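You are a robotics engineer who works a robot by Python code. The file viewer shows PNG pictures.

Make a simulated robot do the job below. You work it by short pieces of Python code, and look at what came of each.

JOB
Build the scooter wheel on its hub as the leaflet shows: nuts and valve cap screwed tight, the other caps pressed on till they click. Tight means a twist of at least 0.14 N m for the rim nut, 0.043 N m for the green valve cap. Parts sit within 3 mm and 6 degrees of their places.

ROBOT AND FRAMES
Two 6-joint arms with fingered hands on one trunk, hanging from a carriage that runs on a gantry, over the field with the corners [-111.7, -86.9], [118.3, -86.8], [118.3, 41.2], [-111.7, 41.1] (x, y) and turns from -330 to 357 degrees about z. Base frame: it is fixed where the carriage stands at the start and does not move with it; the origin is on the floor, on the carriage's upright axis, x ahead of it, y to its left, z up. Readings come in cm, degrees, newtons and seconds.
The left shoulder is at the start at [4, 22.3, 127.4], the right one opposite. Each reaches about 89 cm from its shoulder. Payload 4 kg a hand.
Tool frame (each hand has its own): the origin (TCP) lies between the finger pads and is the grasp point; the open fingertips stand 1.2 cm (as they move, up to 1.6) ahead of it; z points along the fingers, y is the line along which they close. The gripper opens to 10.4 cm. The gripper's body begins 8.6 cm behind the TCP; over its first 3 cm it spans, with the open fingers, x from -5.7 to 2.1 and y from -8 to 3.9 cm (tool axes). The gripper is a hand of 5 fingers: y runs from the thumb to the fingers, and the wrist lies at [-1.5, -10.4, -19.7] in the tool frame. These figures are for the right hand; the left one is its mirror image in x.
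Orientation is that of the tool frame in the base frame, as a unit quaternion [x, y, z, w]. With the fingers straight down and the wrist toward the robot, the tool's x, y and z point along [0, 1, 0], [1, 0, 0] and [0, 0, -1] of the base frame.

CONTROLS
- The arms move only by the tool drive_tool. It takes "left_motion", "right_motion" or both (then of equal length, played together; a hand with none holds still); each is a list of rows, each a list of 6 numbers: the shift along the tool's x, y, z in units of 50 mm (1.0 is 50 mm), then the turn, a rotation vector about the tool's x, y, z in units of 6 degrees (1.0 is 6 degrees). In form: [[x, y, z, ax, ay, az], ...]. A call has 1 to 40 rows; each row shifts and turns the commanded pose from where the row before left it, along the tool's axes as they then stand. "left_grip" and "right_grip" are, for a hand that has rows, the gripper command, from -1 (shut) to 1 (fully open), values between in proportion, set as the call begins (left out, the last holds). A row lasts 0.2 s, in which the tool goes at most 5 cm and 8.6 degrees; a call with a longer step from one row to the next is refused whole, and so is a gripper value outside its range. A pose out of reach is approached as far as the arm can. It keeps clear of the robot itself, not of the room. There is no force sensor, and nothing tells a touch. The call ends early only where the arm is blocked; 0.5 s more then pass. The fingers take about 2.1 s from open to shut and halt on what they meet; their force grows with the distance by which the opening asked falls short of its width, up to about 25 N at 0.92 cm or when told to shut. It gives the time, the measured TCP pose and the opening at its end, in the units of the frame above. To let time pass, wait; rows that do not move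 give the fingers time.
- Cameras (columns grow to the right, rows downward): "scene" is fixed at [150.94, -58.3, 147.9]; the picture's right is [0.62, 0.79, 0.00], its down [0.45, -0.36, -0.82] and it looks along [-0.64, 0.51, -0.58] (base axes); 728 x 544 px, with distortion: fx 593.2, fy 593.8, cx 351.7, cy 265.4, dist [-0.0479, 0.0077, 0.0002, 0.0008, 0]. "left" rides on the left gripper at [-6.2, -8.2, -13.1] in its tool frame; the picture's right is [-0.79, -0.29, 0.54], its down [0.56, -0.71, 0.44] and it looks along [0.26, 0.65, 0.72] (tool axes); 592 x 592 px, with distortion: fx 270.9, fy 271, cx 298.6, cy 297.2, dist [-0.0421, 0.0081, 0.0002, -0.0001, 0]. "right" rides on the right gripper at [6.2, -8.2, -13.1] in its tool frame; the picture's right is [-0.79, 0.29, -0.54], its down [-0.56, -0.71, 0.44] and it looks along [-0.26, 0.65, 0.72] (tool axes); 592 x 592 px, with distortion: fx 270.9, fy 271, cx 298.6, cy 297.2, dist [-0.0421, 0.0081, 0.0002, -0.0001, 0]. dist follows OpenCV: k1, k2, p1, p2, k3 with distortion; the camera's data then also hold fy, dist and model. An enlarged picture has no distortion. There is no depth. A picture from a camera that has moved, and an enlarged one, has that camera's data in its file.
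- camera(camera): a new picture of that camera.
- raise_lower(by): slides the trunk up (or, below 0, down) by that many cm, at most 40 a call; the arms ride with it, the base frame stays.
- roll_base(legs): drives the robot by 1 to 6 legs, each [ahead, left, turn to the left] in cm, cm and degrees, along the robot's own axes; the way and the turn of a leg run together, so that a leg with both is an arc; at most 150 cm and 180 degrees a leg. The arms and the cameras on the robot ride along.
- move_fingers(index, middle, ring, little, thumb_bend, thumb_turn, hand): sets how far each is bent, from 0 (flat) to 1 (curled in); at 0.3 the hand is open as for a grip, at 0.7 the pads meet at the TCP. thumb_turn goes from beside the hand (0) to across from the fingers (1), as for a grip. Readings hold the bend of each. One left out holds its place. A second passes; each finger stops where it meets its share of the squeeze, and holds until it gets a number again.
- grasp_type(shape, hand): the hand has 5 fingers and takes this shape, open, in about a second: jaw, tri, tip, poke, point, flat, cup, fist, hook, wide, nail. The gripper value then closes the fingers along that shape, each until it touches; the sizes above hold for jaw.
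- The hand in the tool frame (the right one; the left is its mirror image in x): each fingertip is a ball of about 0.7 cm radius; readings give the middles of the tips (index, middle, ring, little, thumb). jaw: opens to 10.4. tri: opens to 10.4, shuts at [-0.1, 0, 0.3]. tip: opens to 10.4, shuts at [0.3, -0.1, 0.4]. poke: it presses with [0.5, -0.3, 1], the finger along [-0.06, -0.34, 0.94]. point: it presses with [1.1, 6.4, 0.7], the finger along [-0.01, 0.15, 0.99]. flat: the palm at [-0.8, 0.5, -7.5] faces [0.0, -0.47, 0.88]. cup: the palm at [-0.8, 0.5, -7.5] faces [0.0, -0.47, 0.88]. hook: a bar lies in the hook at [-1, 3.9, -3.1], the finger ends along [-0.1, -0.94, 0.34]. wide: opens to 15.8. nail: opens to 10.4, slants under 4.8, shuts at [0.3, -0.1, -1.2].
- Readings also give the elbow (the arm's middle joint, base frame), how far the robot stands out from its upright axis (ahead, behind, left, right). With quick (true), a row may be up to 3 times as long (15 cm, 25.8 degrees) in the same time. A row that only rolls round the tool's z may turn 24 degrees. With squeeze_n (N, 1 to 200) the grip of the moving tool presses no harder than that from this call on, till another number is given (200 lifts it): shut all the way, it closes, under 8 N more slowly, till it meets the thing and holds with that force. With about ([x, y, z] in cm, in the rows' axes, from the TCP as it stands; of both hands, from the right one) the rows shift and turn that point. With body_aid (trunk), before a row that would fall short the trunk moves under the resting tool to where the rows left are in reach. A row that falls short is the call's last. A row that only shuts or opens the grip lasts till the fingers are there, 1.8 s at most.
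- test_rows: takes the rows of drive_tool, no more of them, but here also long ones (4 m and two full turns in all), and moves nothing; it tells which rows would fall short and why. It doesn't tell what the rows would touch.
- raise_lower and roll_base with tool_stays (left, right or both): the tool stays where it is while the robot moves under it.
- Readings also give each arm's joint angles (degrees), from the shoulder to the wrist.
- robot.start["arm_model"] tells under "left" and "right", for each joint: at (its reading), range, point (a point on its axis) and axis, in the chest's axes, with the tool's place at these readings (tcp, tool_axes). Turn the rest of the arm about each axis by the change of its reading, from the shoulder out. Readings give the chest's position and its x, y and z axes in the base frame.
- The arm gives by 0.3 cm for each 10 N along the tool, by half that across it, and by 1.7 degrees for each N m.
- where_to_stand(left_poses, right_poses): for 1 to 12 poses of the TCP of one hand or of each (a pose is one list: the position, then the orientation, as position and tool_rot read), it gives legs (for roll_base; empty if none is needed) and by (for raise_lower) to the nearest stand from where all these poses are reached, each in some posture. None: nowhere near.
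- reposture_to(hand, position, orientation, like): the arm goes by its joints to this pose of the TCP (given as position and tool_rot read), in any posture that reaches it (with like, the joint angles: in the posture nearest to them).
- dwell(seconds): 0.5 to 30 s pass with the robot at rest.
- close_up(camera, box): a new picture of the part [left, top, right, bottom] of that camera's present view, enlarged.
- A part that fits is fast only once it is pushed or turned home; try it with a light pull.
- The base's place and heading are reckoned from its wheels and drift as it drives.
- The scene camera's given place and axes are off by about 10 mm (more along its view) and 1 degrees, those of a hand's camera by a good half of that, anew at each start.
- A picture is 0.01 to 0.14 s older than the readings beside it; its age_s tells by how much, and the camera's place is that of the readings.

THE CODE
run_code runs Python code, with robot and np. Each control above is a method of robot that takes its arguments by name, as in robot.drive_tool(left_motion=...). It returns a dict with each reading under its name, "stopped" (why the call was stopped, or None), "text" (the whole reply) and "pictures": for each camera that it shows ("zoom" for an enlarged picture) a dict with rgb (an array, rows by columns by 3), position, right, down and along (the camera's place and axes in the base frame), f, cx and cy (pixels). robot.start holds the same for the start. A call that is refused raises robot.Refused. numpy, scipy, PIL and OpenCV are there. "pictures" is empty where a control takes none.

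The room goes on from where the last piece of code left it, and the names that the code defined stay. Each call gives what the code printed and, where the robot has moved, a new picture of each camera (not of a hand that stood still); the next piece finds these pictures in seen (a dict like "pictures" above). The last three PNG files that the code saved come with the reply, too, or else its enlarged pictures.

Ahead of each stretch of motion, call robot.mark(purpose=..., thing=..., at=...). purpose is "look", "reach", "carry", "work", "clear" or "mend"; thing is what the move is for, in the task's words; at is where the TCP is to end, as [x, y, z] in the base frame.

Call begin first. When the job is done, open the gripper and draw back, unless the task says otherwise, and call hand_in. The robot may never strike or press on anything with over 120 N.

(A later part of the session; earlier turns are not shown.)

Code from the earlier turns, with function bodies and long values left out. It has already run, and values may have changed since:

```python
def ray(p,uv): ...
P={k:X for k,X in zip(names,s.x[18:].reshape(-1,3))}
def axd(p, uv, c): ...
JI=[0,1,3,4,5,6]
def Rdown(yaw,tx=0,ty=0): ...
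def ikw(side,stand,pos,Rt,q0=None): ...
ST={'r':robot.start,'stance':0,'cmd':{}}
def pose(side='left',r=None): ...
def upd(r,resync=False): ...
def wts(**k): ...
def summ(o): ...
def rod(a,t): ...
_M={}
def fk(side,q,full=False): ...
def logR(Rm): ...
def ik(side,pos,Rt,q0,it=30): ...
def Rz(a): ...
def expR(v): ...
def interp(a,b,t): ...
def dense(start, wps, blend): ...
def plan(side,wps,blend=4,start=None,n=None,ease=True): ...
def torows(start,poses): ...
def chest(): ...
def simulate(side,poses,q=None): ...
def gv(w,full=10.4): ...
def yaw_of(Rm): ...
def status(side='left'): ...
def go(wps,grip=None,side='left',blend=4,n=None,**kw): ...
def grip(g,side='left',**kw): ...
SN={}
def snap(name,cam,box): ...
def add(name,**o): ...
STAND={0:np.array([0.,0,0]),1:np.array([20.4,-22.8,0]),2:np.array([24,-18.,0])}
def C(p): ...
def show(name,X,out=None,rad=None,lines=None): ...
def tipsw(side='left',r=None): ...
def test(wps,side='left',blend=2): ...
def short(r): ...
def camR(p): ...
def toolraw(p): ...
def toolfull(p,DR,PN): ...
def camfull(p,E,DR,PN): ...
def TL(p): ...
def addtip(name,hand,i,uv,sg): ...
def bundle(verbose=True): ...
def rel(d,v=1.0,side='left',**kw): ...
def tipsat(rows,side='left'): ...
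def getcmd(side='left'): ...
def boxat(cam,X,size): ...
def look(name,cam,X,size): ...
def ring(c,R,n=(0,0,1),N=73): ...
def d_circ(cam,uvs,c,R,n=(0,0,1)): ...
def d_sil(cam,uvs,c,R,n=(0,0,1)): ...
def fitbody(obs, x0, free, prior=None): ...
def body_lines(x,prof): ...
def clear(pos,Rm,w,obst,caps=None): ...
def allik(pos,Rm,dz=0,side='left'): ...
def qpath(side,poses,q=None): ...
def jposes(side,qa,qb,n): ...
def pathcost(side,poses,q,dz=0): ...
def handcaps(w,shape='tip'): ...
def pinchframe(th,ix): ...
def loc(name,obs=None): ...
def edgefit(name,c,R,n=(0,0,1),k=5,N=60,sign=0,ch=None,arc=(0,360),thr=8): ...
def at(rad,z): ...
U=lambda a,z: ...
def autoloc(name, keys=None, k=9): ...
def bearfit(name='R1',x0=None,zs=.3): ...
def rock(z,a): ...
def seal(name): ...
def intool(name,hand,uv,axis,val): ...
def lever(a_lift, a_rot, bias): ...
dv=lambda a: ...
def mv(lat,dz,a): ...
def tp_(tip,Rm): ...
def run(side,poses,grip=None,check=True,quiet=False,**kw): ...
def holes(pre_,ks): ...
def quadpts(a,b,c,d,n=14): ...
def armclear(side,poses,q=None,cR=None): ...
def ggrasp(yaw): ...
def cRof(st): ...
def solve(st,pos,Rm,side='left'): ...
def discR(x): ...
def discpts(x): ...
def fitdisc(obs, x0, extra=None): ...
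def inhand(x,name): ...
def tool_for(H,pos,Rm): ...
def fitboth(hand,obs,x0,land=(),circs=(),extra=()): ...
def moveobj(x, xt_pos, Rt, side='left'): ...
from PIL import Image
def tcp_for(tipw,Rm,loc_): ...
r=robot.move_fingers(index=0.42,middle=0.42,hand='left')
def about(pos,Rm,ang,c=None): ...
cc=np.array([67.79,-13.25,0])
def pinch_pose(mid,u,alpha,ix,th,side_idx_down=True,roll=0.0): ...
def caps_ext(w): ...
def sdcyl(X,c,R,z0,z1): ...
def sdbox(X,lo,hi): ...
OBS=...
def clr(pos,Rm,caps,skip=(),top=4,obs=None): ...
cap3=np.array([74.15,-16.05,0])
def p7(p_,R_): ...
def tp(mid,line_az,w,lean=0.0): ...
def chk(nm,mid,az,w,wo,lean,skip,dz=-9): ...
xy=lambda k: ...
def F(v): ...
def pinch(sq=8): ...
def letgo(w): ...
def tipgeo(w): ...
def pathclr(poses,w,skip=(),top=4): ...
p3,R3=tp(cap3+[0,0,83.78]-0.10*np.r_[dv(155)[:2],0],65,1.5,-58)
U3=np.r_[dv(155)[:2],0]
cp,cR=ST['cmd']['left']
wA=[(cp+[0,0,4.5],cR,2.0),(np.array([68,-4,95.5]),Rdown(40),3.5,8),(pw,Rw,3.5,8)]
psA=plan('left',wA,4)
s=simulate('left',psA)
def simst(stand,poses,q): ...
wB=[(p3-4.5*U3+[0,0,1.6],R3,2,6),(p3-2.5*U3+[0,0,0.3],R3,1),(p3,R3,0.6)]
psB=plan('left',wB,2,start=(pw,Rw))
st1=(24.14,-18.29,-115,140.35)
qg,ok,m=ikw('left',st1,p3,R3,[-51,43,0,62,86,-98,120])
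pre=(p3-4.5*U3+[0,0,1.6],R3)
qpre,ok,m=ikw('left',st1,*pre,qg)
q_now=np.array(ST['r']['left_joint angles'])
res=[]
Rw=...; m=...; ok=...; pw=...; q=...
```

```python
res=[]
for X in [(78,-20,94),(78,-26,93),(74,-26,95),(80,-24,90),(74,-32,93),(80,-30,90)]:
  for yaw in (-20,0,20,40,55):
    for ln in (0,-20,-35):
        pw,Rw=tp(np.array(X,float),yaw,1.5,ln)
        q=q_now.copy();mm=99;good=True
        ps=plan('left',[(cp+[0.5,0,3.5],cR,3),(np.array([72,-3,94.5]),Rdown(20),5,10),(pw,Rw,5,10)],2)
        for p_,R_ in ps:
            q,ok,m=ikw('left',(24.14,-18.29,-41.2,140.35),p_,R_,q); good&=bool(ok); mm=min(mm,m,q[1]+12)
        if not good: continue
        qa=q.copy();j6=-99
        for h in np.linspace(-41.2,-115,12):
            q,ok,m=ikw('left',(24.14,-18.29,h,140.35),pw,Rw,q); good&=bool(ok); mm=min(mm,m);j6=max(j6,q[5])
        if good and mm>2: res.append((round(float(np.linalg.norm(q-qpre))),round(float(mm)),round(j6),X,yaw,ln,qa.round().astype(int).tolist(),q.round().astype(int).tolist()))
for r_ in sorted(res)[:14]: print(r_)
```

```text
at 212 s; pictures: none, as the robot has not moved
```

```python
res=[]
for u in (150,155):
  U3=np.r_[dv(u)[:2],0]
  p3,R3=tp(cap3+[0,0,83.78]-0.10*U3,u-90,1.5,-57)
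  pre=(p3-3.6*U3+[0,0,1.2],R3)
  for x in (42,46,50,54):
    for y in (-21.3,):
      for h in (-75,-68,-60,-52):
        best=None
        for z in np.arange(148,160,0.5):
            q,ok,m=ikw('left',(x,y,h,z),p3,R3,[10,0,0,40,-5,-105,118])
            if not ok: continue
            q2,ok2,m2=ikw('left',(x,y,h,z),*pre,q)
            if not ok2: continue
            mm=min(115+q[5],115+q2[5],q[1]+12,q2[1]+12,(q2[3]-8)/2,(q[3]-8)/2)
            if best is None or mm>best[0]: best=(round(float(mm),1),u,x,y,h,float(z),q.round().astype(int).tolist(),q2.round().astype(int).tolist())
        if best: res.append(best)
for r_ in sorted(res)[::-1][:24]: print(r_)
```

```text
(9.9, 155, 54, -21.3, -75, 157.5, [1, -2, 0, 29, 9, -100, 127], [1, 1, 0, 33, 9, -105, 125])
(9.7, 155, 50, -21.3, -75, 157.0, [3, 2, 0, 27, 10, -101, 124], [4, 4, 0, 29, 10, -105, 122])
(9.3, 155, 46, -21.3, -75, 156.0, [3, 5, 0, 29, 11, -104, 121], [6, 8, 0, 28, 11, -106, 119])
(9.3, 150, 50, -21.3, -75, 157.0, [3, 0, 0, 27, 4, -101, 123], [4, 2, 0, 29, 5, -104, 121])
(9.2, 150, 46, -21.3, -75, 156.0, [3, 4, 0, 29, 5, -104, 120], [5, 6, 0, 28, 6, -106, 118])
(8.7, 150, 54, -21.3, -75, 157.5, [2, -3, 0, 27, 3, -100, 126], [2, -1, 0, 31, 4, -104, 124])
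(8.6, 150, 50, -21.3, -68, 156.0, [5, -2, 0, 27, -3, -104, 121], [8, 0, 0, 27, -3, -106, 119])
(8.4, 150, 42, -21.3, -75, 155.0, [4, 7, 0, 29, 6, -105, 116], [8, 9, 0, 25, 6, -105, 114])
(8.0, 155, 50, -21.3, -68, 156.0, [5, -1, 0, 28, 2, -104, 123], [7, 1, 0, 28, 3, -107, 121])
(7.6, 155, 54, -21.3, -68, 157.0, [6, -4, 0, 23, 1, -100, 126], [6, -2, 0, 27, 2, -105, 124])
(7.6, 150, 46, -21.3, -68, 155.0, [6, 1, 0, 29, -2, -106, 118], [9, 3, 0, 27, -2, -107, 116])
(7.4, 155, 50, -21.3, -60, 155.0, [9, -4, 0, 24, -6, -105, 121], [13, -2, 0, 23, -6, -107, 119])
(7.3, 155, 46, -21.3, -68, 155.0, [6, 3, 0, 29, 3, -106, 120], [10, 5, 0, 26, 3, -108, 117])
(7.1, 150, 42, -21.3, -68, 154.0, [8, 4, 0, 28, -2, -107, 115], [13, 6, 0, 22, -2, -106, 113])
(6.9, 155, 42, -21.3, -75, 154.5, [2, 9, 0, 33, 12, -107, 118], [6, 11, 0, 29, 12, -108, 116])
(6.5, 150, 50, -21.3, -60, 155.0, [9, -5, 0, 23, -11, -104, 120], [13, -4, 0, 22, -11, -106, 118])
(6.4, 150, 54, -21.3, -68, 157.0, [6, -6, 0, 21, -4, -99, 125], [7, -4, 0, 25, -3, -104, 123])
(5.8, 150, 46, -21.3, -60, 154.0, [11, -2, 0, 24, -11, -106, 116], [16, -1, 0, 20, -11, -106, 115])
(5.6, 150, 42, -21.3, -60, 152.5, [11, 1, 0, 27, -11, -109, 113], [18, 2, 0, 20, -11, -108, 111])
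(5.4, 155, 46, -21.3, -60, 154.0, [11, -1, 0, 24, -6, -107, 118], [17, 1, 0, 19, -5, -107, 116])
(5.3, 155, 42, -21.3, -68, 153.5, [6, 6, 0, 32, 4, -110, 117], [11, 8, 0, 27, 4, -110, 114])
(5.0, 155, 54, -21.3, -60, 156.0, [9, -7, 0, 20, -7, -101, 124], [11, -5, 0, 22, -6, -105, 122])
(4.6, 155, 42, -21.3, -60, 152.5, [12, 2, 0, 26, -5, -110, 115], [19, 4, 0, 17, -6, -107, 113])
(4.5, 155, 50, -21.3, -52, 153.5, [12, -8, 0, 24, -14, -108, 119], [16, -6, 0, 20, -14, -109, 118])
at 212 s; pictures: none, as the robot has not moved
```

```python
U3=np.r_[dv(155)[:2],0]
p3,R3=tp(cap3+[0,0,83.78]-0.10*U3,65,1.5,-58)
robot.mark(purpose='reach',thing='black nut cap standing under the rim\'s lip',at=F(p3))
go([(cp+[0.3,0,3.5],cR,2.0),(np.array([66,-4,96]),Rdown(35),3.5,8)],blend=3,grip=gv(5.6))
r=robot.roll_base(legs=[[0,0,-73.8]]); upd(r); print(r['text'][:1500])
ST['cmd']['left']=getcmd(); ST['stance']=3; STAND[3]=np.array([r['robot x, y, heading'][0],r['robot x, y, heading'][1],0.]); status()
```

```text
left t 214.4 pos [66.1  -3.8  96.02] yaw 34.9 dev [0.1  0.2  0.02] rot dev [-0.15 -0.05 -0.13] w 5.62 q [-33.   5.   0. 133. -32. -91.  76.] chest z 140.35
clock: 217.8
left_position: [50.07, -53.91, 96.03]
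left_tool_rot: [0.898, 0.44, 0.0, 0.0]
left_grip_width: 5.62
left_shape: tip
left_bend: [0.49, 0.93, 0.95, 0.96, 0.49, 1.0]
left_fingertips: [[-0.89, 3.37, 0.36], [1.06, -0.4, -4.67], [2.6, -0.73, -5.43], [4.22, -1.04, -6.13], [0.01, -3.64, 0.23]]
left_joint angles: [-33.4, 4.6, 0.0, 132.8, -32.4, -91.1, 76.1]
left_elbow: [51.58, -16.74, 110.39]
right_position: [-21.02, -48.27, 131.97]
right_tool_rot: [0.978, -0.207, 0.002, 0.0]
right_grip_width: 10.36
right_shape: jaw
right_bend: [0.3, 0.3, 0.3, 0.3, 0.3, 0.98]
right_fingertips: [[1.08, 5.79, 0.23], [-1.07, 5.9, 0.41], [-3.08, 5.89, 0.01], [-5.42, 5.52, -1.75], [0.0, -5.88, 0.2]]
right_joint angles: [-6.7, 144.8, 0.0, 139.3, 71.3, -25.9, 84.7]
right_elbow: [-18.55, -10.3, 168.05]
trunk travel left (down, up): [-57.7, 22.3]
robot x, y, heading: [23.36, -17.87, -113.9]
stands out: [53.5, 18.7, 43.8, 49.8]
chest position: [23.92, -18.0, 140.35]
chest axes: [[-0.4058, -0.914, 0.0], [0.914, -0.4058, 0.0], [0.0, 0.0, 1.0]]
left t 217.8 pos [ 50.07 -53.91  96.03] yaw -37.8 dev [-0.01  0.05  0.04] rot dev [ 0.07  0.01 -0.12] w 5.62 q [-33.   5.   0. 133. -32. -91.  76.] chest z 140.35
at 218 s; pictures: scene, right, left
```

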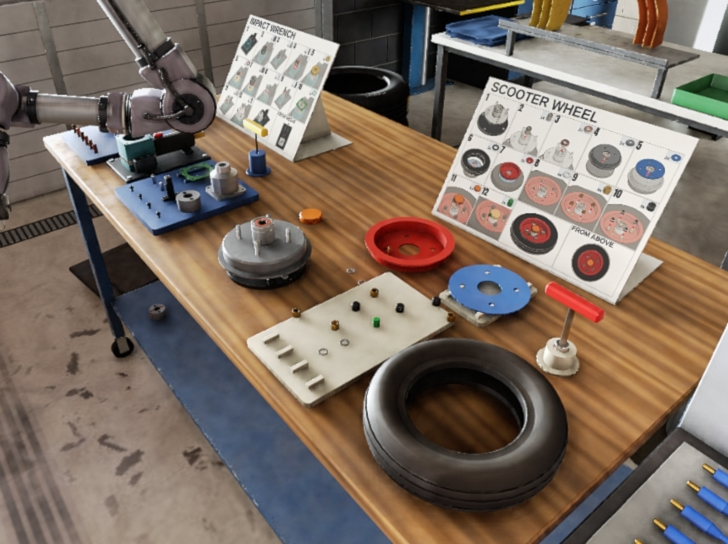

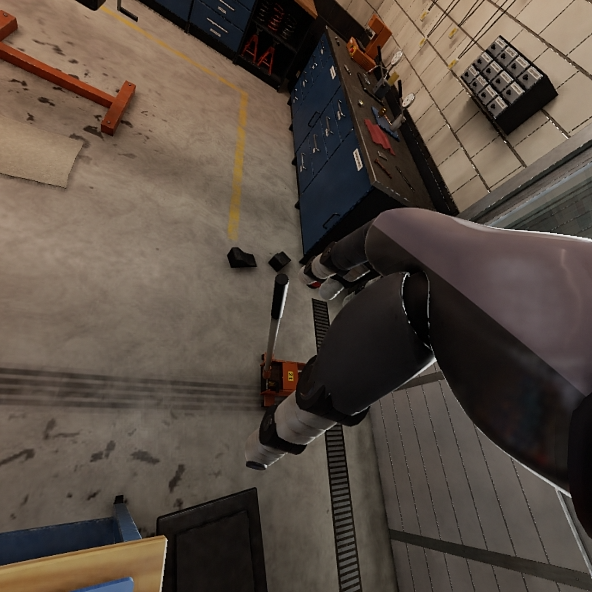

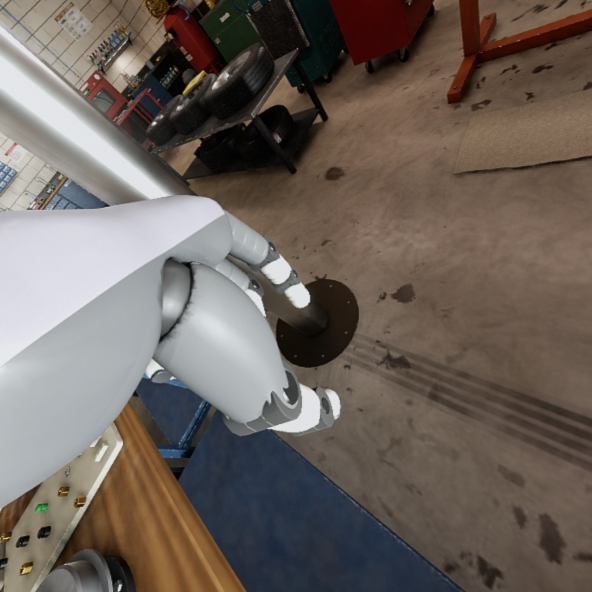

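```python
def jpath(q0,q1,n,side='left'):
    c,Rc=chest(); out=[]
    for t in np.linspace(0,1,n+1)[1:]:
        p_,R_=fk(side,np.array(q0)*(1-t)+np.array(q1)*t); out.append((c+Rc@p_,Rc@R_))
    return out
def ikc(p_,R_,q0,side='left',dz=0):
    c,Rc=chest(); return ik(side,Rc.T@(p_-c-[0,0,dz]),Rc.T@R_,q0)
q_now=np.array(ST['r']['left_joint angles'])
pre=(p3-3.8*U3+[0,0,1.5],R3); hi=(p3-3.5*U3+[0,-2.5,5.5],R3)
qpre=ikc(*pre,[-46,45,0,51,85,-101,113]); qhi=ikc(*hi,qpre[0]); print(qpre,qhi,ikc(p3,R3,qpre[0]))
jp=jpath(q_now,qhi[0],6)
for p_,R_ in jp: print(p_.round(1),R_[:,2].round(2),clr(p_,R_,caps_ext(3),top=2))
wps=[(p_,R_,4,8) for p_,R_ in jp[:-1]]+[(hi[0],hi[1],3,8),(pre[0],pre[1],1.3,6)]
ps=plan('left',wps,3); print(len(ps),simulate('left',ps),pathclr(ps,3.0,top=5),armclear('left',ps))
print(robot.test_rows(left_motion=torows(ST['cmd']['left'],ps+[(p3,R3)]))['text'][:600])
```

```text
(array([ -46.55,   45.63,    0.  ,   53.89,   84.77, -101.31,  114.78]), np.True_, np.float64(13.689098428451501)) (array([-57.99,  54.71,   0.  ,  67.81,  98.05, -97.88, 121.31]), np.True_, np.float64(8.01460917251476)) (array([-49.58,  43.14,   0.  ,  61.59,  84.81, -98.7 , 120.66]), np.True_, np.float64(16.299675977072482))
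[ 51.7 -47.4  86. ] [-0.13  0.31 -0.94] [(13.62, 'table', 'th'), (25.52, 'lip', 'lit')]
[ 56.2 -38.4  80. ] [-0.25  0.57 -0.78] [(4.49, 'table', 'th'), (15.78, 'lip', 'lit')]
[ 62.2 -29.5  78.6] [-0.39  0.7  -0.6 ] [(-3.62, 'table', 'idx'), (6.42, 'lip', 'lit')]
[ 68.2 -22.7  80.9] [-0.55  0.69 -0.46] [(-3.29, 'table', 'idx'), (0.59, 'lip', 'lit')]
[ 73.3 -19.4  85.1] [-0.69  0.58 -0.44] [(-0.49, 'lip', 'th'), (0.28, 'cap3', 'idx')]
[ 77.6 -20.   89.7] [-0.75  0.39 -0.53] [(3.59, 'wall', 'idx'), (4.05, 'lip', 'idx')]
22 {'ok': True, 'margin': np.float64(8.9), 'jump': np.float64(7.6), 'elbow_z': 110, 'q': array([ -47.,   46.,    0.,   54.,   85., -101.,  115.])} [(-4.94, 'table', 'idx'), (-0.25, 'lip', 'th'), (-0.16, 'base', 'idx'), (0.53, 'wall', 'idx'), (0.69, 'cap3', 'idx')] {'leaf1': 45.5, 'leaf2': 39.4, 'yellow': 23.8, 'silver': 19.3, 'T': 37.3, 'low': 81.3}
every row is in reach
left fingertips at the last pose, as now bent (base frame): [[75.7, -12.7, 83.9], [77.2, -18.2, 87.5], [76.8, -18.7, 89.1], [76.3, -19.2, 90.7], [72.9, -19.2, 83.4]]
at 218 s; pictures: scene
```

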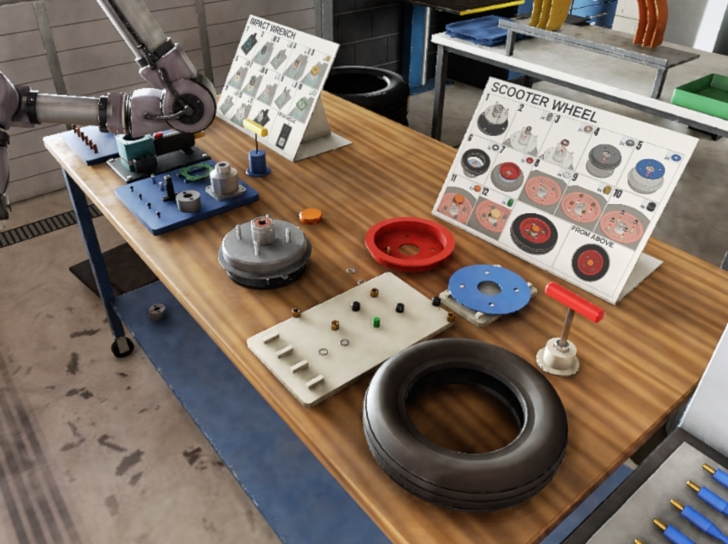

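```python
best=[]
for k in (2,3):
  for X in [(66,-36,91),(68,-38,90),(64,-34,91),(70,-34,90)]:
    wps=[(np.array(X,float),jp[k][1],4,8),(hi[0]+[0,-1,-0.7],hi[1],3.5,8),(pre[0],pre[1],1.3,6)]
    ps=plan('left',wps,4); s=simulate('left',ps)
    print(k,X,len(ps),s,pathclr(ps,3.0,top=3))
```

```text
2 (66, -36, 91) 21 {'ok': False, 'at': array([ 59.11, -43.78,  93.16]), 'q': array([-63.,  70.,   0., 138.,  39., -87., 136.])} [(1.68, 'lip', 'th'), (2.02, 'table', 'cam'), (2.73, 'wall', 'th')]
2 (68, -38, 90) 21 {'ok': False, 'at': array([ 60.25, -44.9 ,  92.59]), 'q': array([-66.,  86.,   0., 134.,  41., -73., 146.])} [(1.68, 'lip', 'th'), (2.02, 'table', 'cam'), (2.73, 'wall', 'th')]
2 (64, -34, 91) 21 {'ok': False, 'at': array([ 59.72, -40.14,  92.54]), 'q': array([-66.,  97.,   0., 138.,  51., -60., 153.])} [(1.68, 'lip', 'th'), (2.02, 'table', 'cam'), (2.73, 'wall', 'th')]
2 (70, -34, 90) 21 {'ok': False, 'at': array([ 61.35, -42.67,  92.6 ]), 'q': array([-58.,  62.,   0., 137.,  39., -90., 129.])} [(1.68, 'lip', 'th'), (2.02, 'table', 'cam'), (2.73, 'wall', 'th')]
3 (66, -36, 91) 21 {'ok': False, 'at': array([ 55.3 , -48.07,  94.36]), 'q': array([ -38.,   31.,    0.,  135.,    7., -115.,  105.])} [(1.68, 'lip', 'th'), (2.02, 'table', 'cam'), (2.73, 'wall', 'th')]
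3 (68, -38, 90) 21 {'ok': False, 'at': array([ 61.01, -44.23,  92.34]), 'q': array([-61.,  83.,   0., 128.,  62., -78., 141.])} [(1.68, 'lip', 'th'), (2.02, 'table', 'cam'), (2.73, 'wall', 'th')]
3 (64, -34, 91) 21 {'ok': False, 'at': array([ 54.64, -47.42,  94.36]), 'q': array([ -37.,   27.,    0.,  135.,    3., -115.,  102.])} [(1.68, 'lip', 'th'), (2.02, 'table', 'cam'), (2.73, 'wall', 'th')]
3 (70, -34, 90) 21 {'ok': False, 'at': array([ 60.29, -43.73,  92.92]), 'q': array([-64.,  80.,   0., 135.,  51., -82., 146.])} [(1.68, 'lip', 'th'), (2.02, 'table', 'cam'), (2.73, 'wall', 'th')]
at 218 s; pictures: none, as the robot has not moved
```

```python
from scipy.optimize import minimize
def mkcaps(w):
    c=caps_ext(w); idx=list(range(0,len(c)-7,3))+list(range(len(c)-7,len(c)))
    return np.array([c[i][1] for i in idx]),np.array([c[i][2] for i in idx])
def minclr(p_,R_,CX,Cr,obs,skip=()):
    X=p_+CX@R_.T; m=99
    for k,o in obs.items():
        if k in skip: continue
        m=min(m,((sdcyl(X,*o[1:]) if o[0]=='c' else sdbox(X,*o[1:]))-Cr).min())
    return m
def optpath(q0,q1,w=3.0,need=3.0,keys=('lip','wall','boss','table','tray','ribs'),side='left',N=12,mlim=6):
    c,Rc=chest(); CX,Cr=mkcaps(w); obs={k:OBS[k] for k in keys}; rg=_M[side][5]
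    q0=np.array(q0,float);q1=np.array(q1,float); T=np.linspace(0,1,N+1)
    def curve(x,T):
        a=q0+(q1-q0)/3;b=q0+2*(q1-q0)/3;a=a.copy();b=b.copy();a[JI]+=x[:6];b[JI]+=x[6:]
        t=T[:,None]; return (1-t)**3*q0+3*(1-t)**2*t*a+3*(1-t)*t*t*b+t**3*q1
    def W(Q):
        o=[]
        for q in Q: p_,R_=fk(side,q); o.append((c+Rc@p_,Rc@R_))
        return o
    e0=min(need,minclr(*W([q0])[0],CX,Cr,obs));e1=min(need,minclr(*W([q1])[0],CX,Cr,obs))
    nd=np.minimum(need,np.minimum(e0+12*T,e1+12*(1-T)))
    def cost(x):
        Q=curve(x,T);ps=W(Q);Pp=np.array([p[0] for p in ps])
        d=np.linalg.norm(np.diff(Pp,axis=0),axis=1); dr=np.array([np.degrees(np.linalg.norm(logR(a[1].T@b[1]))) for a,b in zip(ps,ps[1:])])
        J=N*(d**2).sum()/30+N*(dr**2).sum()/1500+N*(np.diff(Q,axis=0)**2).sum()/3000
        for (p_,R_),n_ in zip(ps[1:-1],nd[1:-1]): J+=5*max(0,n_-minclr(p_,R_,CX,Cr,obs))**2
        m=np.minimum(Q-rg[:,0],rg[:,1]-Q)[1:-1][:,JI]; J+=(np.maximum(0,mlim-m)**2).sum()*0.5+(np.maximum(0,-7-Q[:,1])**2).sum()+(np.maximum(0,20-np.abs(Q[1:-1,5]))**2).sum()*0.05
        return J
    s=minimize(cost,np.zeros(12),method='BFGS',options=dict(maxiter=60,eps=1e-3))
    Q=curve(s.x,np.linspace(0,1,41)); return W(Q),Q,s.fun
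Wp,Q,J=optpath(q_now,qhi[0])
print(J)
for i in range(0,41,5): print(Wp[i][0].round(1),Q[i].round(),clr(*Wp[i],caps_ext(3),top=1))
wps=[(p_,R_,4,8) for p_,R_ in Wp[4:37:4]]+[(hi[0],hi[1],3,8),(pre[0],pre[1],1.3,6)]
ps=plan('left',wps,2); print(len(ps),simulate('left',ps),pathclr(ps,3.0,top=4),armclear('left',ps))
print(robot.test_rows(left_motion=torows(ST['cmd']['left'],ps))['text'][:300])
```

```text
90.31540710018118
[ 50.  -53.9  96. ] [-33.   5.   0. 133. -32. -91.  76.] [(23.49, 'table', 'th')]
[ 53.9 -49.7  94.3] [ -40.   19.    0.  135.  -15. -101.   90.] [(19.44, 'table', 'th')]
[ 57.  -45.6  92.7] [ -46.   31.    0.  134.    3. -106.  102.] [(15.59, 'table', 'th')]
[ 60.3 -41.4  91.3] [ -50.   41.    0.  131.   20. -109.  113.] [(11.87, 'table', 'th')]
[ 63.9 -37.   90.3] [ -52.   49.    0.  124.   37. -109.  121.] [(7.83, 'table', 'idx')]
[ 67.6 -32.6  89.7] [ -54.   54.    0.  115.   54. -107.  126.] [(5.86, 'table', 'idx')]
[ 71.  -28.4  89.5] [ -56.   56.    0.  102.   69. -104.  128.] [(5.94, 'table', 'idx')]
[ 74.2 -24.4  89.5] [ -57.   57.    0.   87.   84. -101.  127.] [(4.23, 'wall', 'idx')]
[ 77.6 -20.   89.7] [-58.  55.   0.  68.  98. -98. 121.] [(3.59, 'wall', 'idx')]
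21 {'ok': True, 'margin': np.float64(6.0), 'jump': np.float64(11.6), 'elbow_z': 111, 'q': array([ -47.,   46.,    0.,   54.,   85., -101.,  115.])} [(1.68, 'lip', 'th'), (2.02, 'table', 'cam'), (2.73, 'wall', 'th'), (2.78, 'nut2', 'idx')] {'leaf1': 45.5, 'leaf2': 40.6, 'yellow': 25.1, 'silver': 20.8, 'T': 37.3, 'low': 82.9}
every row is in reach
left fingertips at the last pose, as now bent (base frame): [[79.2, -14.3, 85.4], [80.7, -19.7, 89.0], [80.3, -20.3, 90.7], [79.7, -20.7, 92.2], [76.4, -20.8, 84.9]]
at 218 s; pictures: scene
```

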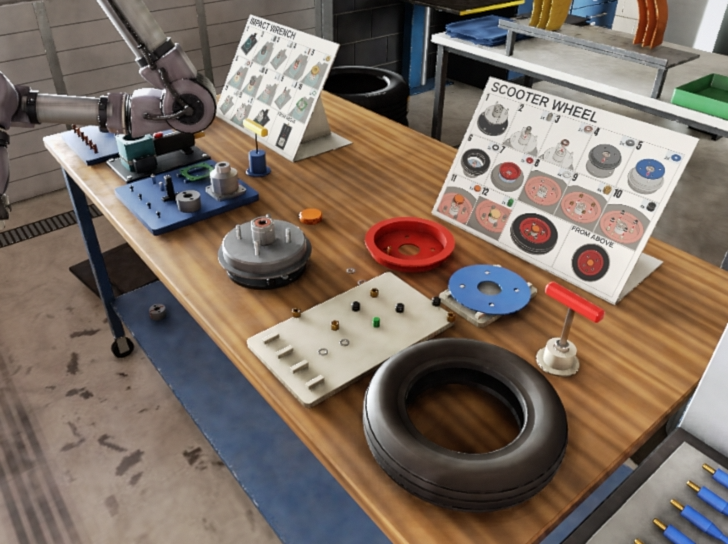

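```python
pre2=(pre[0]-0.4*U3+[0,0,0.8],R3)
wps=[(p_,R_,4,8) for p_,R_ in Wp[4:37:4]]+[(hi[0],hi[1],3,8),(pre2[0],pre2[1],1.3,6)]
go(wps,blend=2,grip=gv(2.9))
snap('q1','left',[150,100,592,542])
look('q2','scene',np.array([76,-20,86]),200)
show('q1',[P[k] for k in ('stud_a','stud_d','stud_c','boss','bolt2','bolt3','cap3')],lines=[ring(cc+[0,0,85.35],8.6),ring(cc+[0,0,82.95],7.5)])
```

```text
left t 222.5 pos [ 78.15 -17.64  86.49] yaw 69.7 dev [-0.04  0.13 -0.03] rot dev [-0.    0.27  0.04] w 2.8 q [ -48.   47.    0.   56.   87. -101.  115.] chest z 140.35
at 222 s; pictures: scene, left, q2.png, q1.png
```

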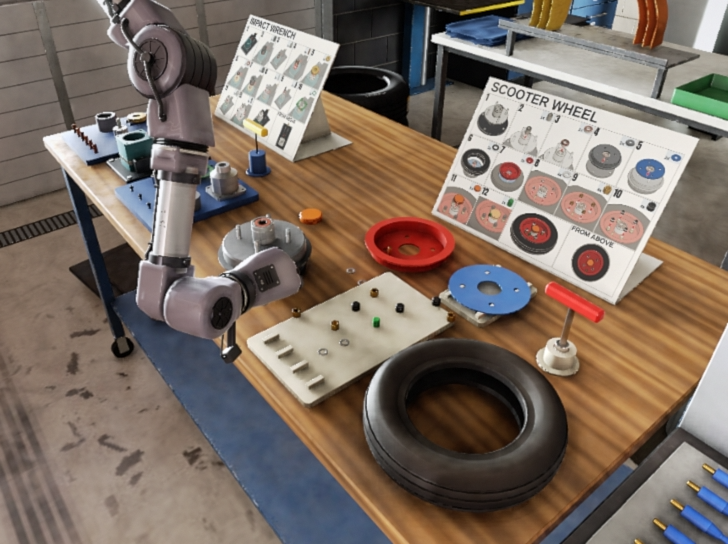

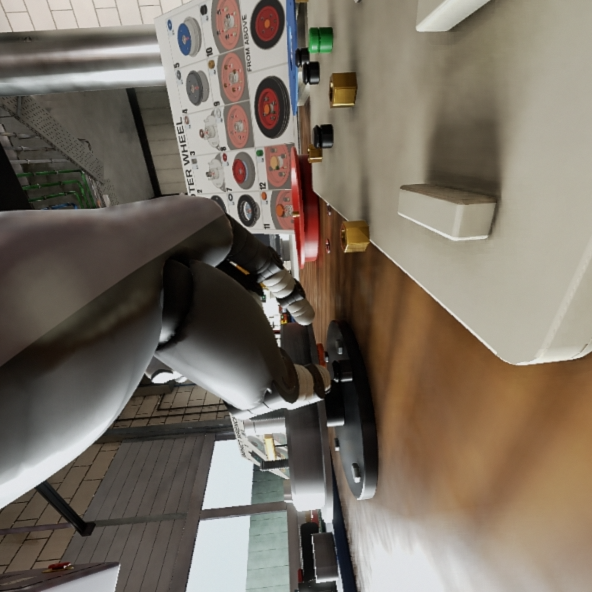

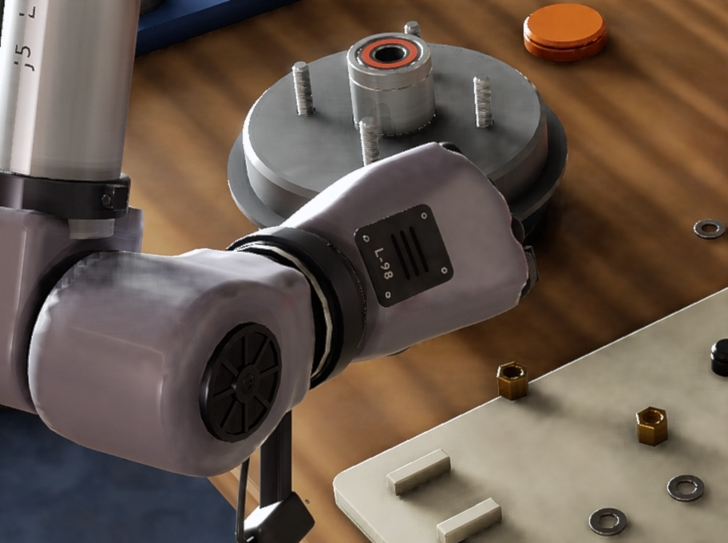

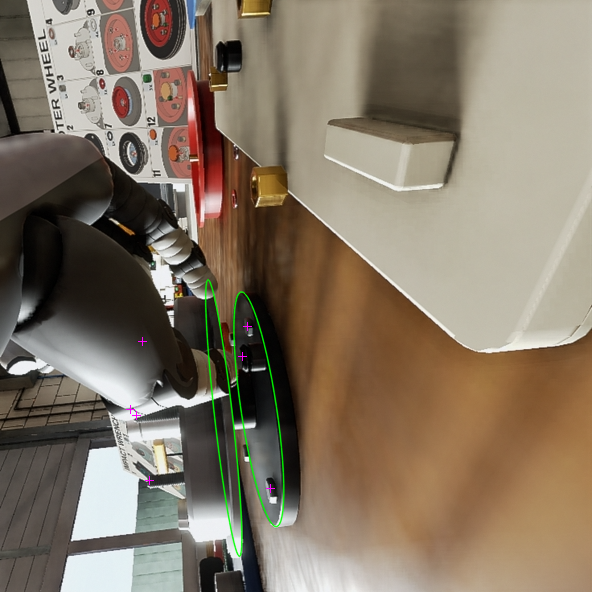

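```python
snap('q3','left',[290,300,400,410]); show('q3',[P[k] for k in ('bolt3','cap3')]+[cap3+[0,0,82.95]]+[tipsw()[0],tipsw()[4]],out='q3o',lines=[ring(cc+[0,0,85.35],8.6),ring(cc+[0,0,82.95],7.5),ring(cap3+[0,0,82.95],0.76),ring(cap3+[0,0,84.05],0.76)])
snap('q4','left',[240,410,380,550]); show('q4',[P[k] for k in ('bolt2','stud_a')],out='q4o',lines=[ring(cc+[0,0,85.35],8.6),ring(cc+[0,0,82.95],7.5)])
snap('q5','left',[250,60,450,260]); show('q5',[P[k] for k in ('nut2','nut3')],out='q5o',lines=[ring(P['nut2'],0.7),ring(P['nut3'],0.7)])
```

```text
at 222 s; pictures: q4o.png, q5.png, q5o.png
```

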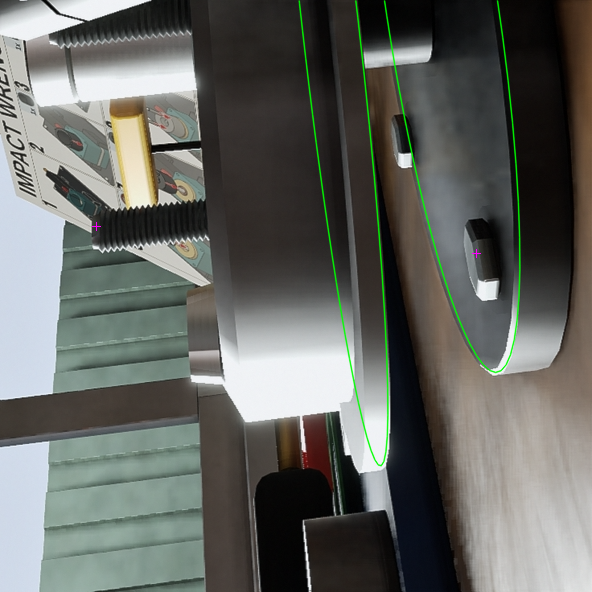

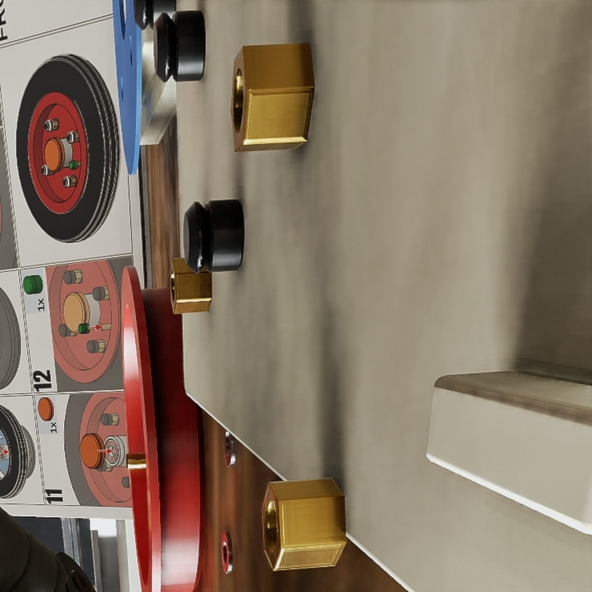

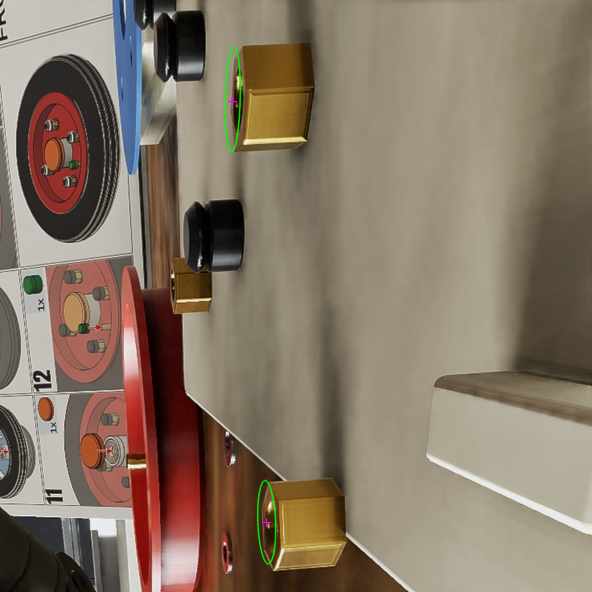

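```python
add('q4',bolt2=(476,258),stud_a=(94,228)); add('q5',nut2=(271,525),nut3=(238.5,98))
ob=[]
for nm,k,uv in [('q4','bolt2',(476,258)),('q4','stud_a',(94,228)),('q5','nut2',(271,525)),('q5','nut3',(238.5,98))]:
    o,d=ray(C(SN[nm]),uv); v=P[k]-o; print(k,(v-d*(v@d)/(d@d)).round(2))
show('q3',[P[k] for k in ('bolt3','cap3')]+[cap3+[0,0,82.95]]+[tipsw()[0],tipsw()[4]],out='q3o',lines=[ring(cc+[0,0,85.35],8.6),ring(cc+[0,0,82.95],7.5),ring(cap3+[0,0,82.95],0.76),ring(cap3+[0,0,84.05],0.76)])
```

```text
bolt2 [ 0.03  0.06 -0.01]
stud_a [ 0.02  0.04 -0.04]
nut2 [0.05 0.03 0.09]
nut3 [-0.03  0.03  0.11]
at 222 s; pictures: q3o.png
```

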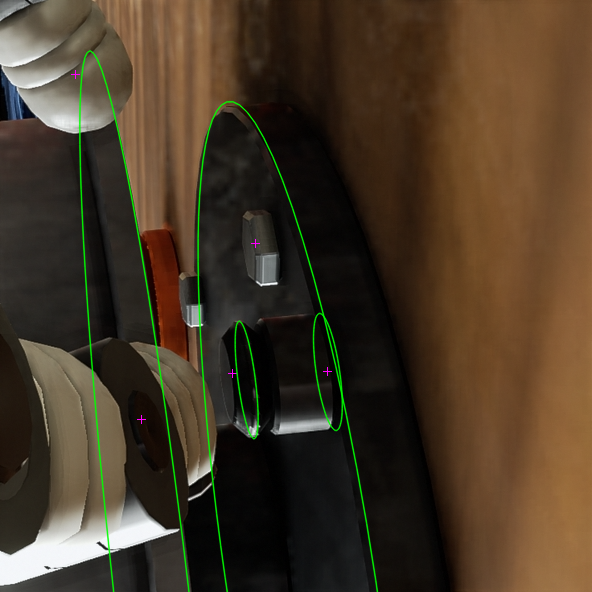

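```python
p3=p3+[-0.02,-0.04,0.0]
wps=[(p3-2.0*U3+[0,0,0.85],R3,0.9),(p3-0.7*U3+[0,0,0.12],R3,0.6),(p3,R3,0.4)]
ps=plan('left',wps,1)
for p_,R_ in ps: print((p_-p3).round(2),clr(p_,R_,caps_ext(2.8),skip=('cap3',),top=4))
run('left',ps)
print(ST['r']['left_fingertips'],tipsw()[0],tipsw()[4])
look('q6','left',cap3+[0,0,84],130); show('q6',[P['cap3']]+[tipsw()[0],tipsw()[4]],lines=[ring(cc+[0,0,85.35],8.6)])
```

```text
[ 3.52 -1.6   2.08] [(1.72, 'lip', 'th'), (2.6, 'table', 'cam'), (2.77, 'wall', 'th'), (3.23, 'nut2', 'idx')]
[ 2.91 -1.33  1.64] [(1.06, 'lip', 'th'), (2.11, 'wall', 'th'), (2.14, 'table', 'cam'), (2.94, 'ribs', 'cam')]
[ 2.3  -1.06  1.2 ] [(0.51, 'lip', 'th'), (1.51, 'wall', 'th'), (1.7, 'table', 'cam'), (2.17, 'base', 'th')]
[ 1.75 -0.81  0.82] [(0.25, 'lip', 'idx'), (1.09, 'wall', 'th'), (1.32, 'table', 'cam'), (1.48, 'base', 'th')]
[ 1.29 -0.6   0.52] [(0.19, 'lip', 'idx'), (0.87, 'wall', 'idx'), (0.92, 'base', 'th'), (1.02, 'table', 'cam')]
[ 0.87 -0.4   0.26] [(0.13, 'lip', 'idx'), (0.42, 'base', 'th'), (0.76, 'table', 'cam'), (0.76, 'wall', 'idx')]
[ 0.48 -0.22  0.1 ] [(0.01, 'lip', 'idx'), (0.07, 'base', 'th'), (0.59, 'table', 'cam'), (0.6, 'bolt3', 'idx')]
[ 0.16 -0.07  0.03] [(-0.14, 'lip', 'idx'), (-0.06, 'base', 'th'), (0.25, 'bolt3', 'idx'), (0.47, 'wall', 'ring')]
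[0. 0. 0.] [(-0.19, 'lip', 'idx'), (-0.09, 'base', 'th'), (0.09, 'bolt3', 'idx'), (0.32, 'wall', 'ring')]
left t 224.5 pos [ 74.47 -16.08  84.35] yaw 69.7 dev [ 0.11 -0.05  0.13] rot dev [-0.3   0.06  0.02] w 2.87 q [-50.  43.   0.  62.  85. -98. 121.] chest z 140.35
[[-0.66, 2.06, 0.37], [1.09, -0.42, -4.83], [2.63, -0.74, -5.61], [4.22, -1.04, -6.13], [0.07, -2.21, 0.32]] [ 75.26 -14.06  84.  ] [ 73.44 -17.99  83.82]
at 225 s; pictures: scene, left, q6.png
```

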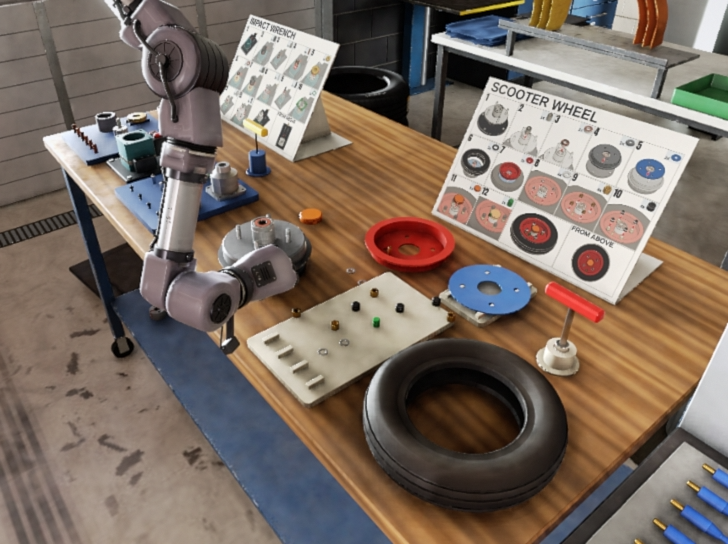

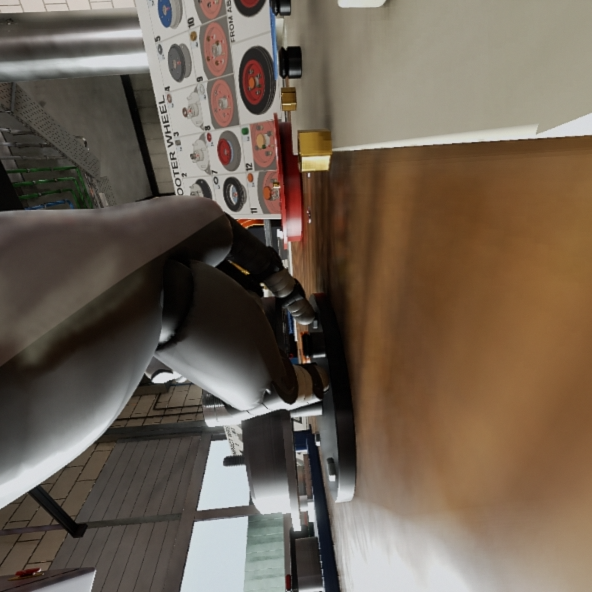

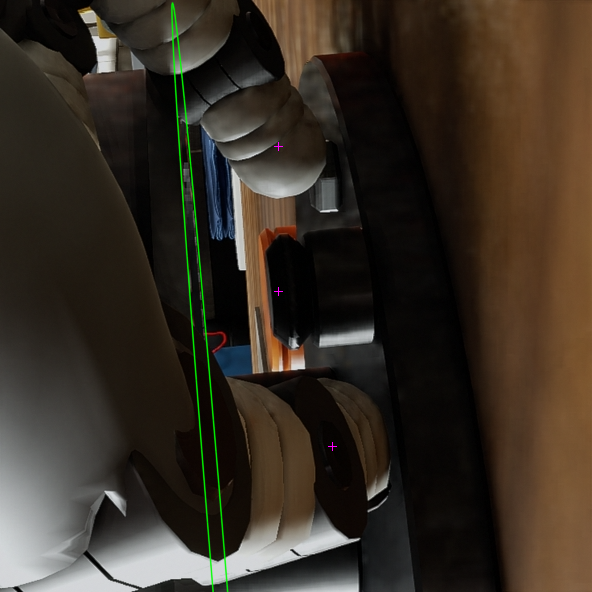

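```python
p3c=p3+[-0.12,0.05,-0.15]
go([(p3c,R3,0.3)])
w=pinch(7)
tw=tipsw(); print(tw[0],tw[4],np.linalg.norm(tw[0]-tw[4]))
look('q7','left',cap3+[0,0,84],110); show('q7',[tw[0],tw[4]],lines=[ring(cc+[0,0,85.35],8.6)])
```

```text
left t 225.1 pos [ 74.31 -16.    84.23] yaw 69.6 dev [ 0.07 -0.02  0.16] rot dev [-0.07  0.19 -0.08] w 2.99 q [-50.  43.   0.  62.  85. -98. 121.] chest z 140.36
left t 225.8 pos [ 74.27 -15.97  84.19] yaw 69.7 dev [0.03 0.01 0.12] rot dev [-0.05  0.02  0.01] w 1.96 q [-50.  43.   0.  62.  85. -99. 121.] chest z 140.35
tips [-0.81, 1.6, 0.55] [0.12, -1.89, 0.25]
[ 74.86 -14.31  83.54] [ 73.37 -17.61  83.79] 3.6242240548840265
at 226 s; pictures: scene, left, q7.png
```

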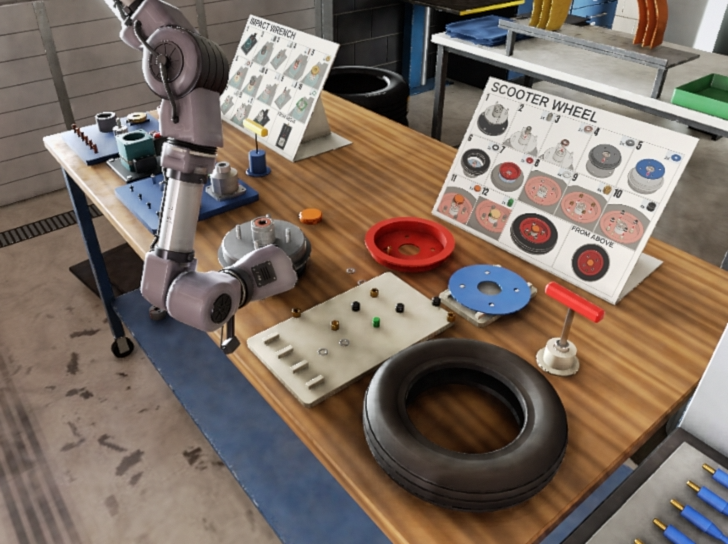

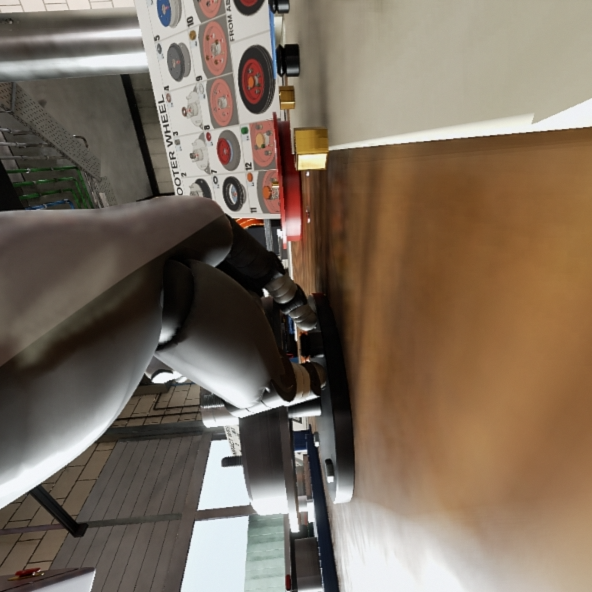

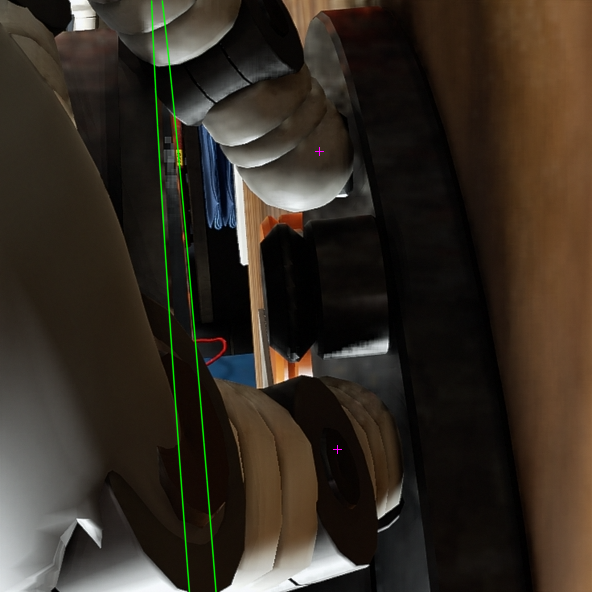

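```python
r=robot.drive_tool(left_motion=[[0]*6]*4,left_grip=-1,squeeze_n=12); upd(r); status()
tw=tipsw(); print(r['left_fingertips'],tw[0],tw[4],np.linalg.norm(tw[0]-tw[4]))
look('q8','left',cap3+[0,0,84],110); show('q8',[tw[0],tw[4]],lines=[ring(cc+[0,0,85.35],8.6)])
```

```text
left t 227.1 pos [ 74.3  -15.9   84.21] yaw 69.7 dev [0.06 0.08 0.14] rot dev [0.24 0.13 0.01] w 0.56 q [-50.  43.   0.  62.  85. -99. 121.] chest z 140.35
[[-0.58, 0.11, 0.23], [0.99, -0.41, -5.18], [2.65, -0.66, -6.09], [4.27, -0.99, -6.63], [0.02, -0.78, 0.08]] [ 74.49 -15.73  83.63] [ 73.96 -16.59  84.03] 1.0837896474869995
at 229 s; pictures: scene, left, q8.png
```

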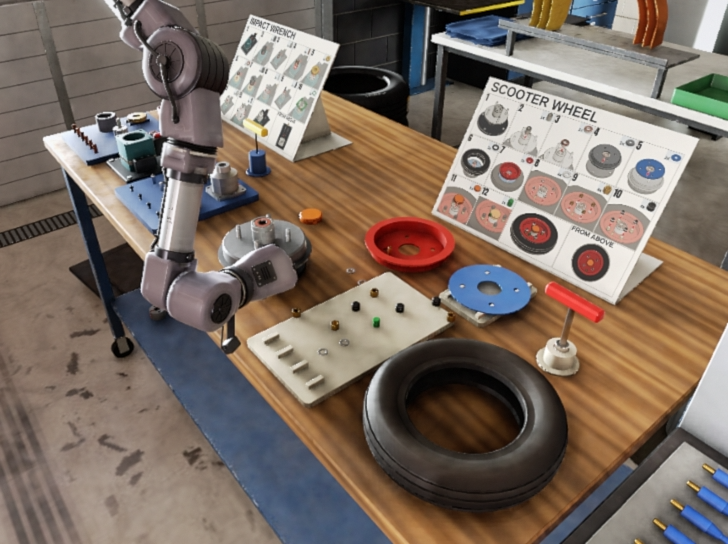

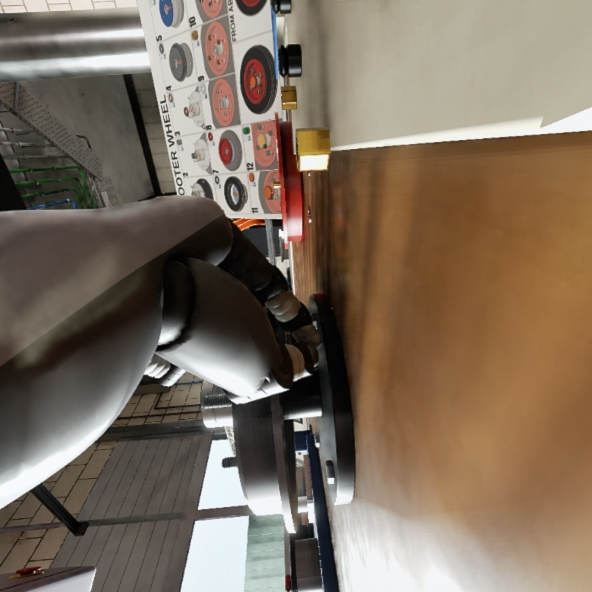

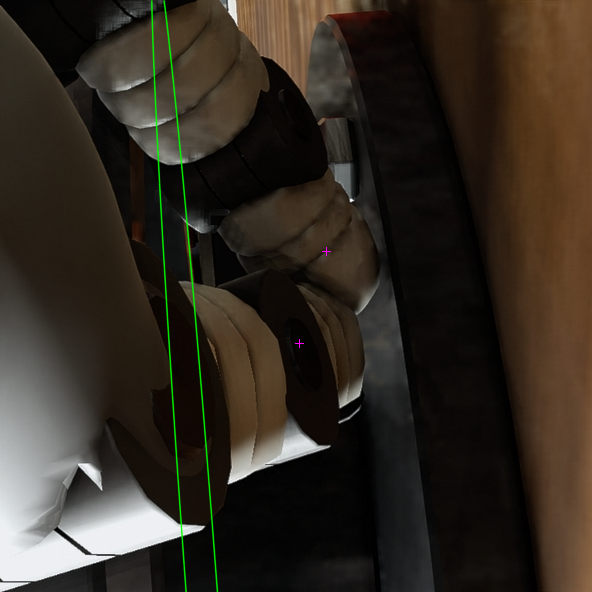

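```python
snap('r1','left',[230,270,470,510])
look('r2','scene',np.array([70,-12,84]),260)
snap('r3','scene',[0,0,728,544])
```

```text
at 231 s; pictures: r1.png, r2.png, r3.png
```

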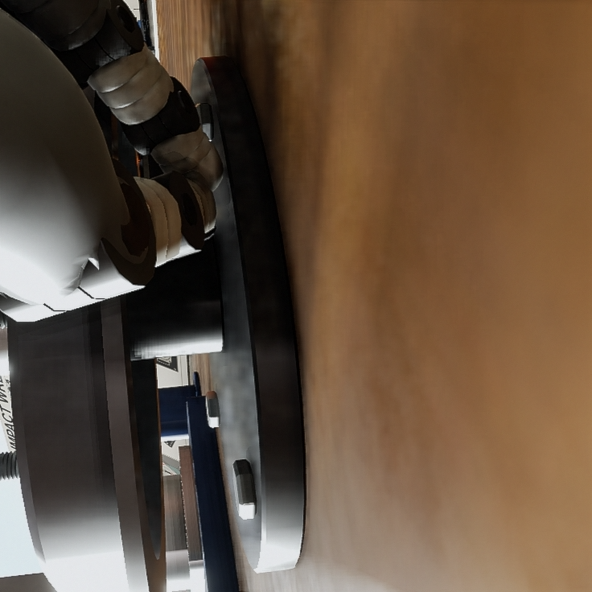

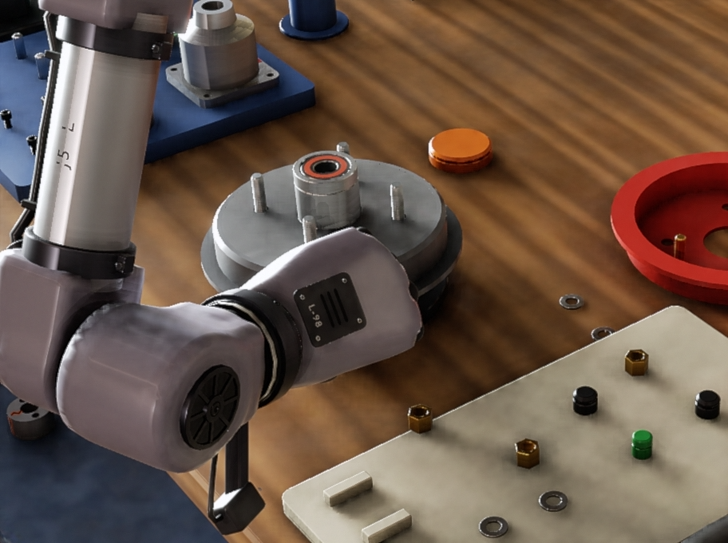

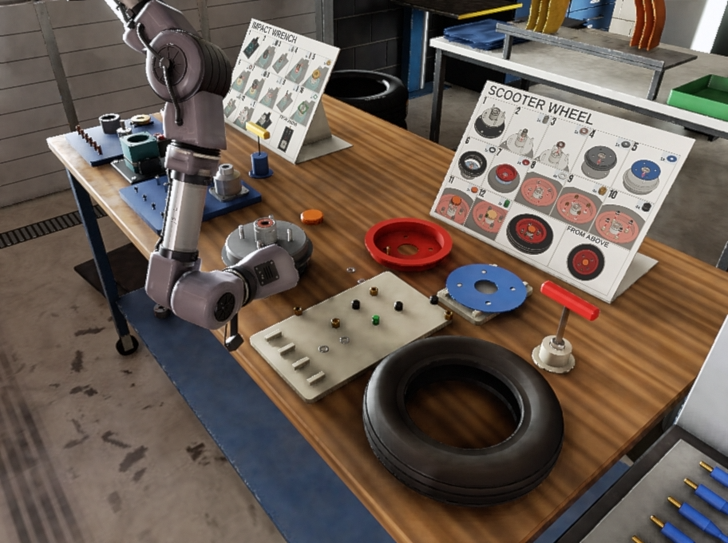

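```python
def bright(name,g=0.45):
    im=SN[name]['rgb'].astype(float)/255; Image.fromarray((255*im**g).astype(np.uint8)).save(name+'b.png')
snap('r4','left',[260,290,360,390]); bright('r4')
snap('r5','left',[260,340,360,440]); bright('r5')
```

```text
at 231 s; pictures: r4b.png, r5.png, r5b.png
```

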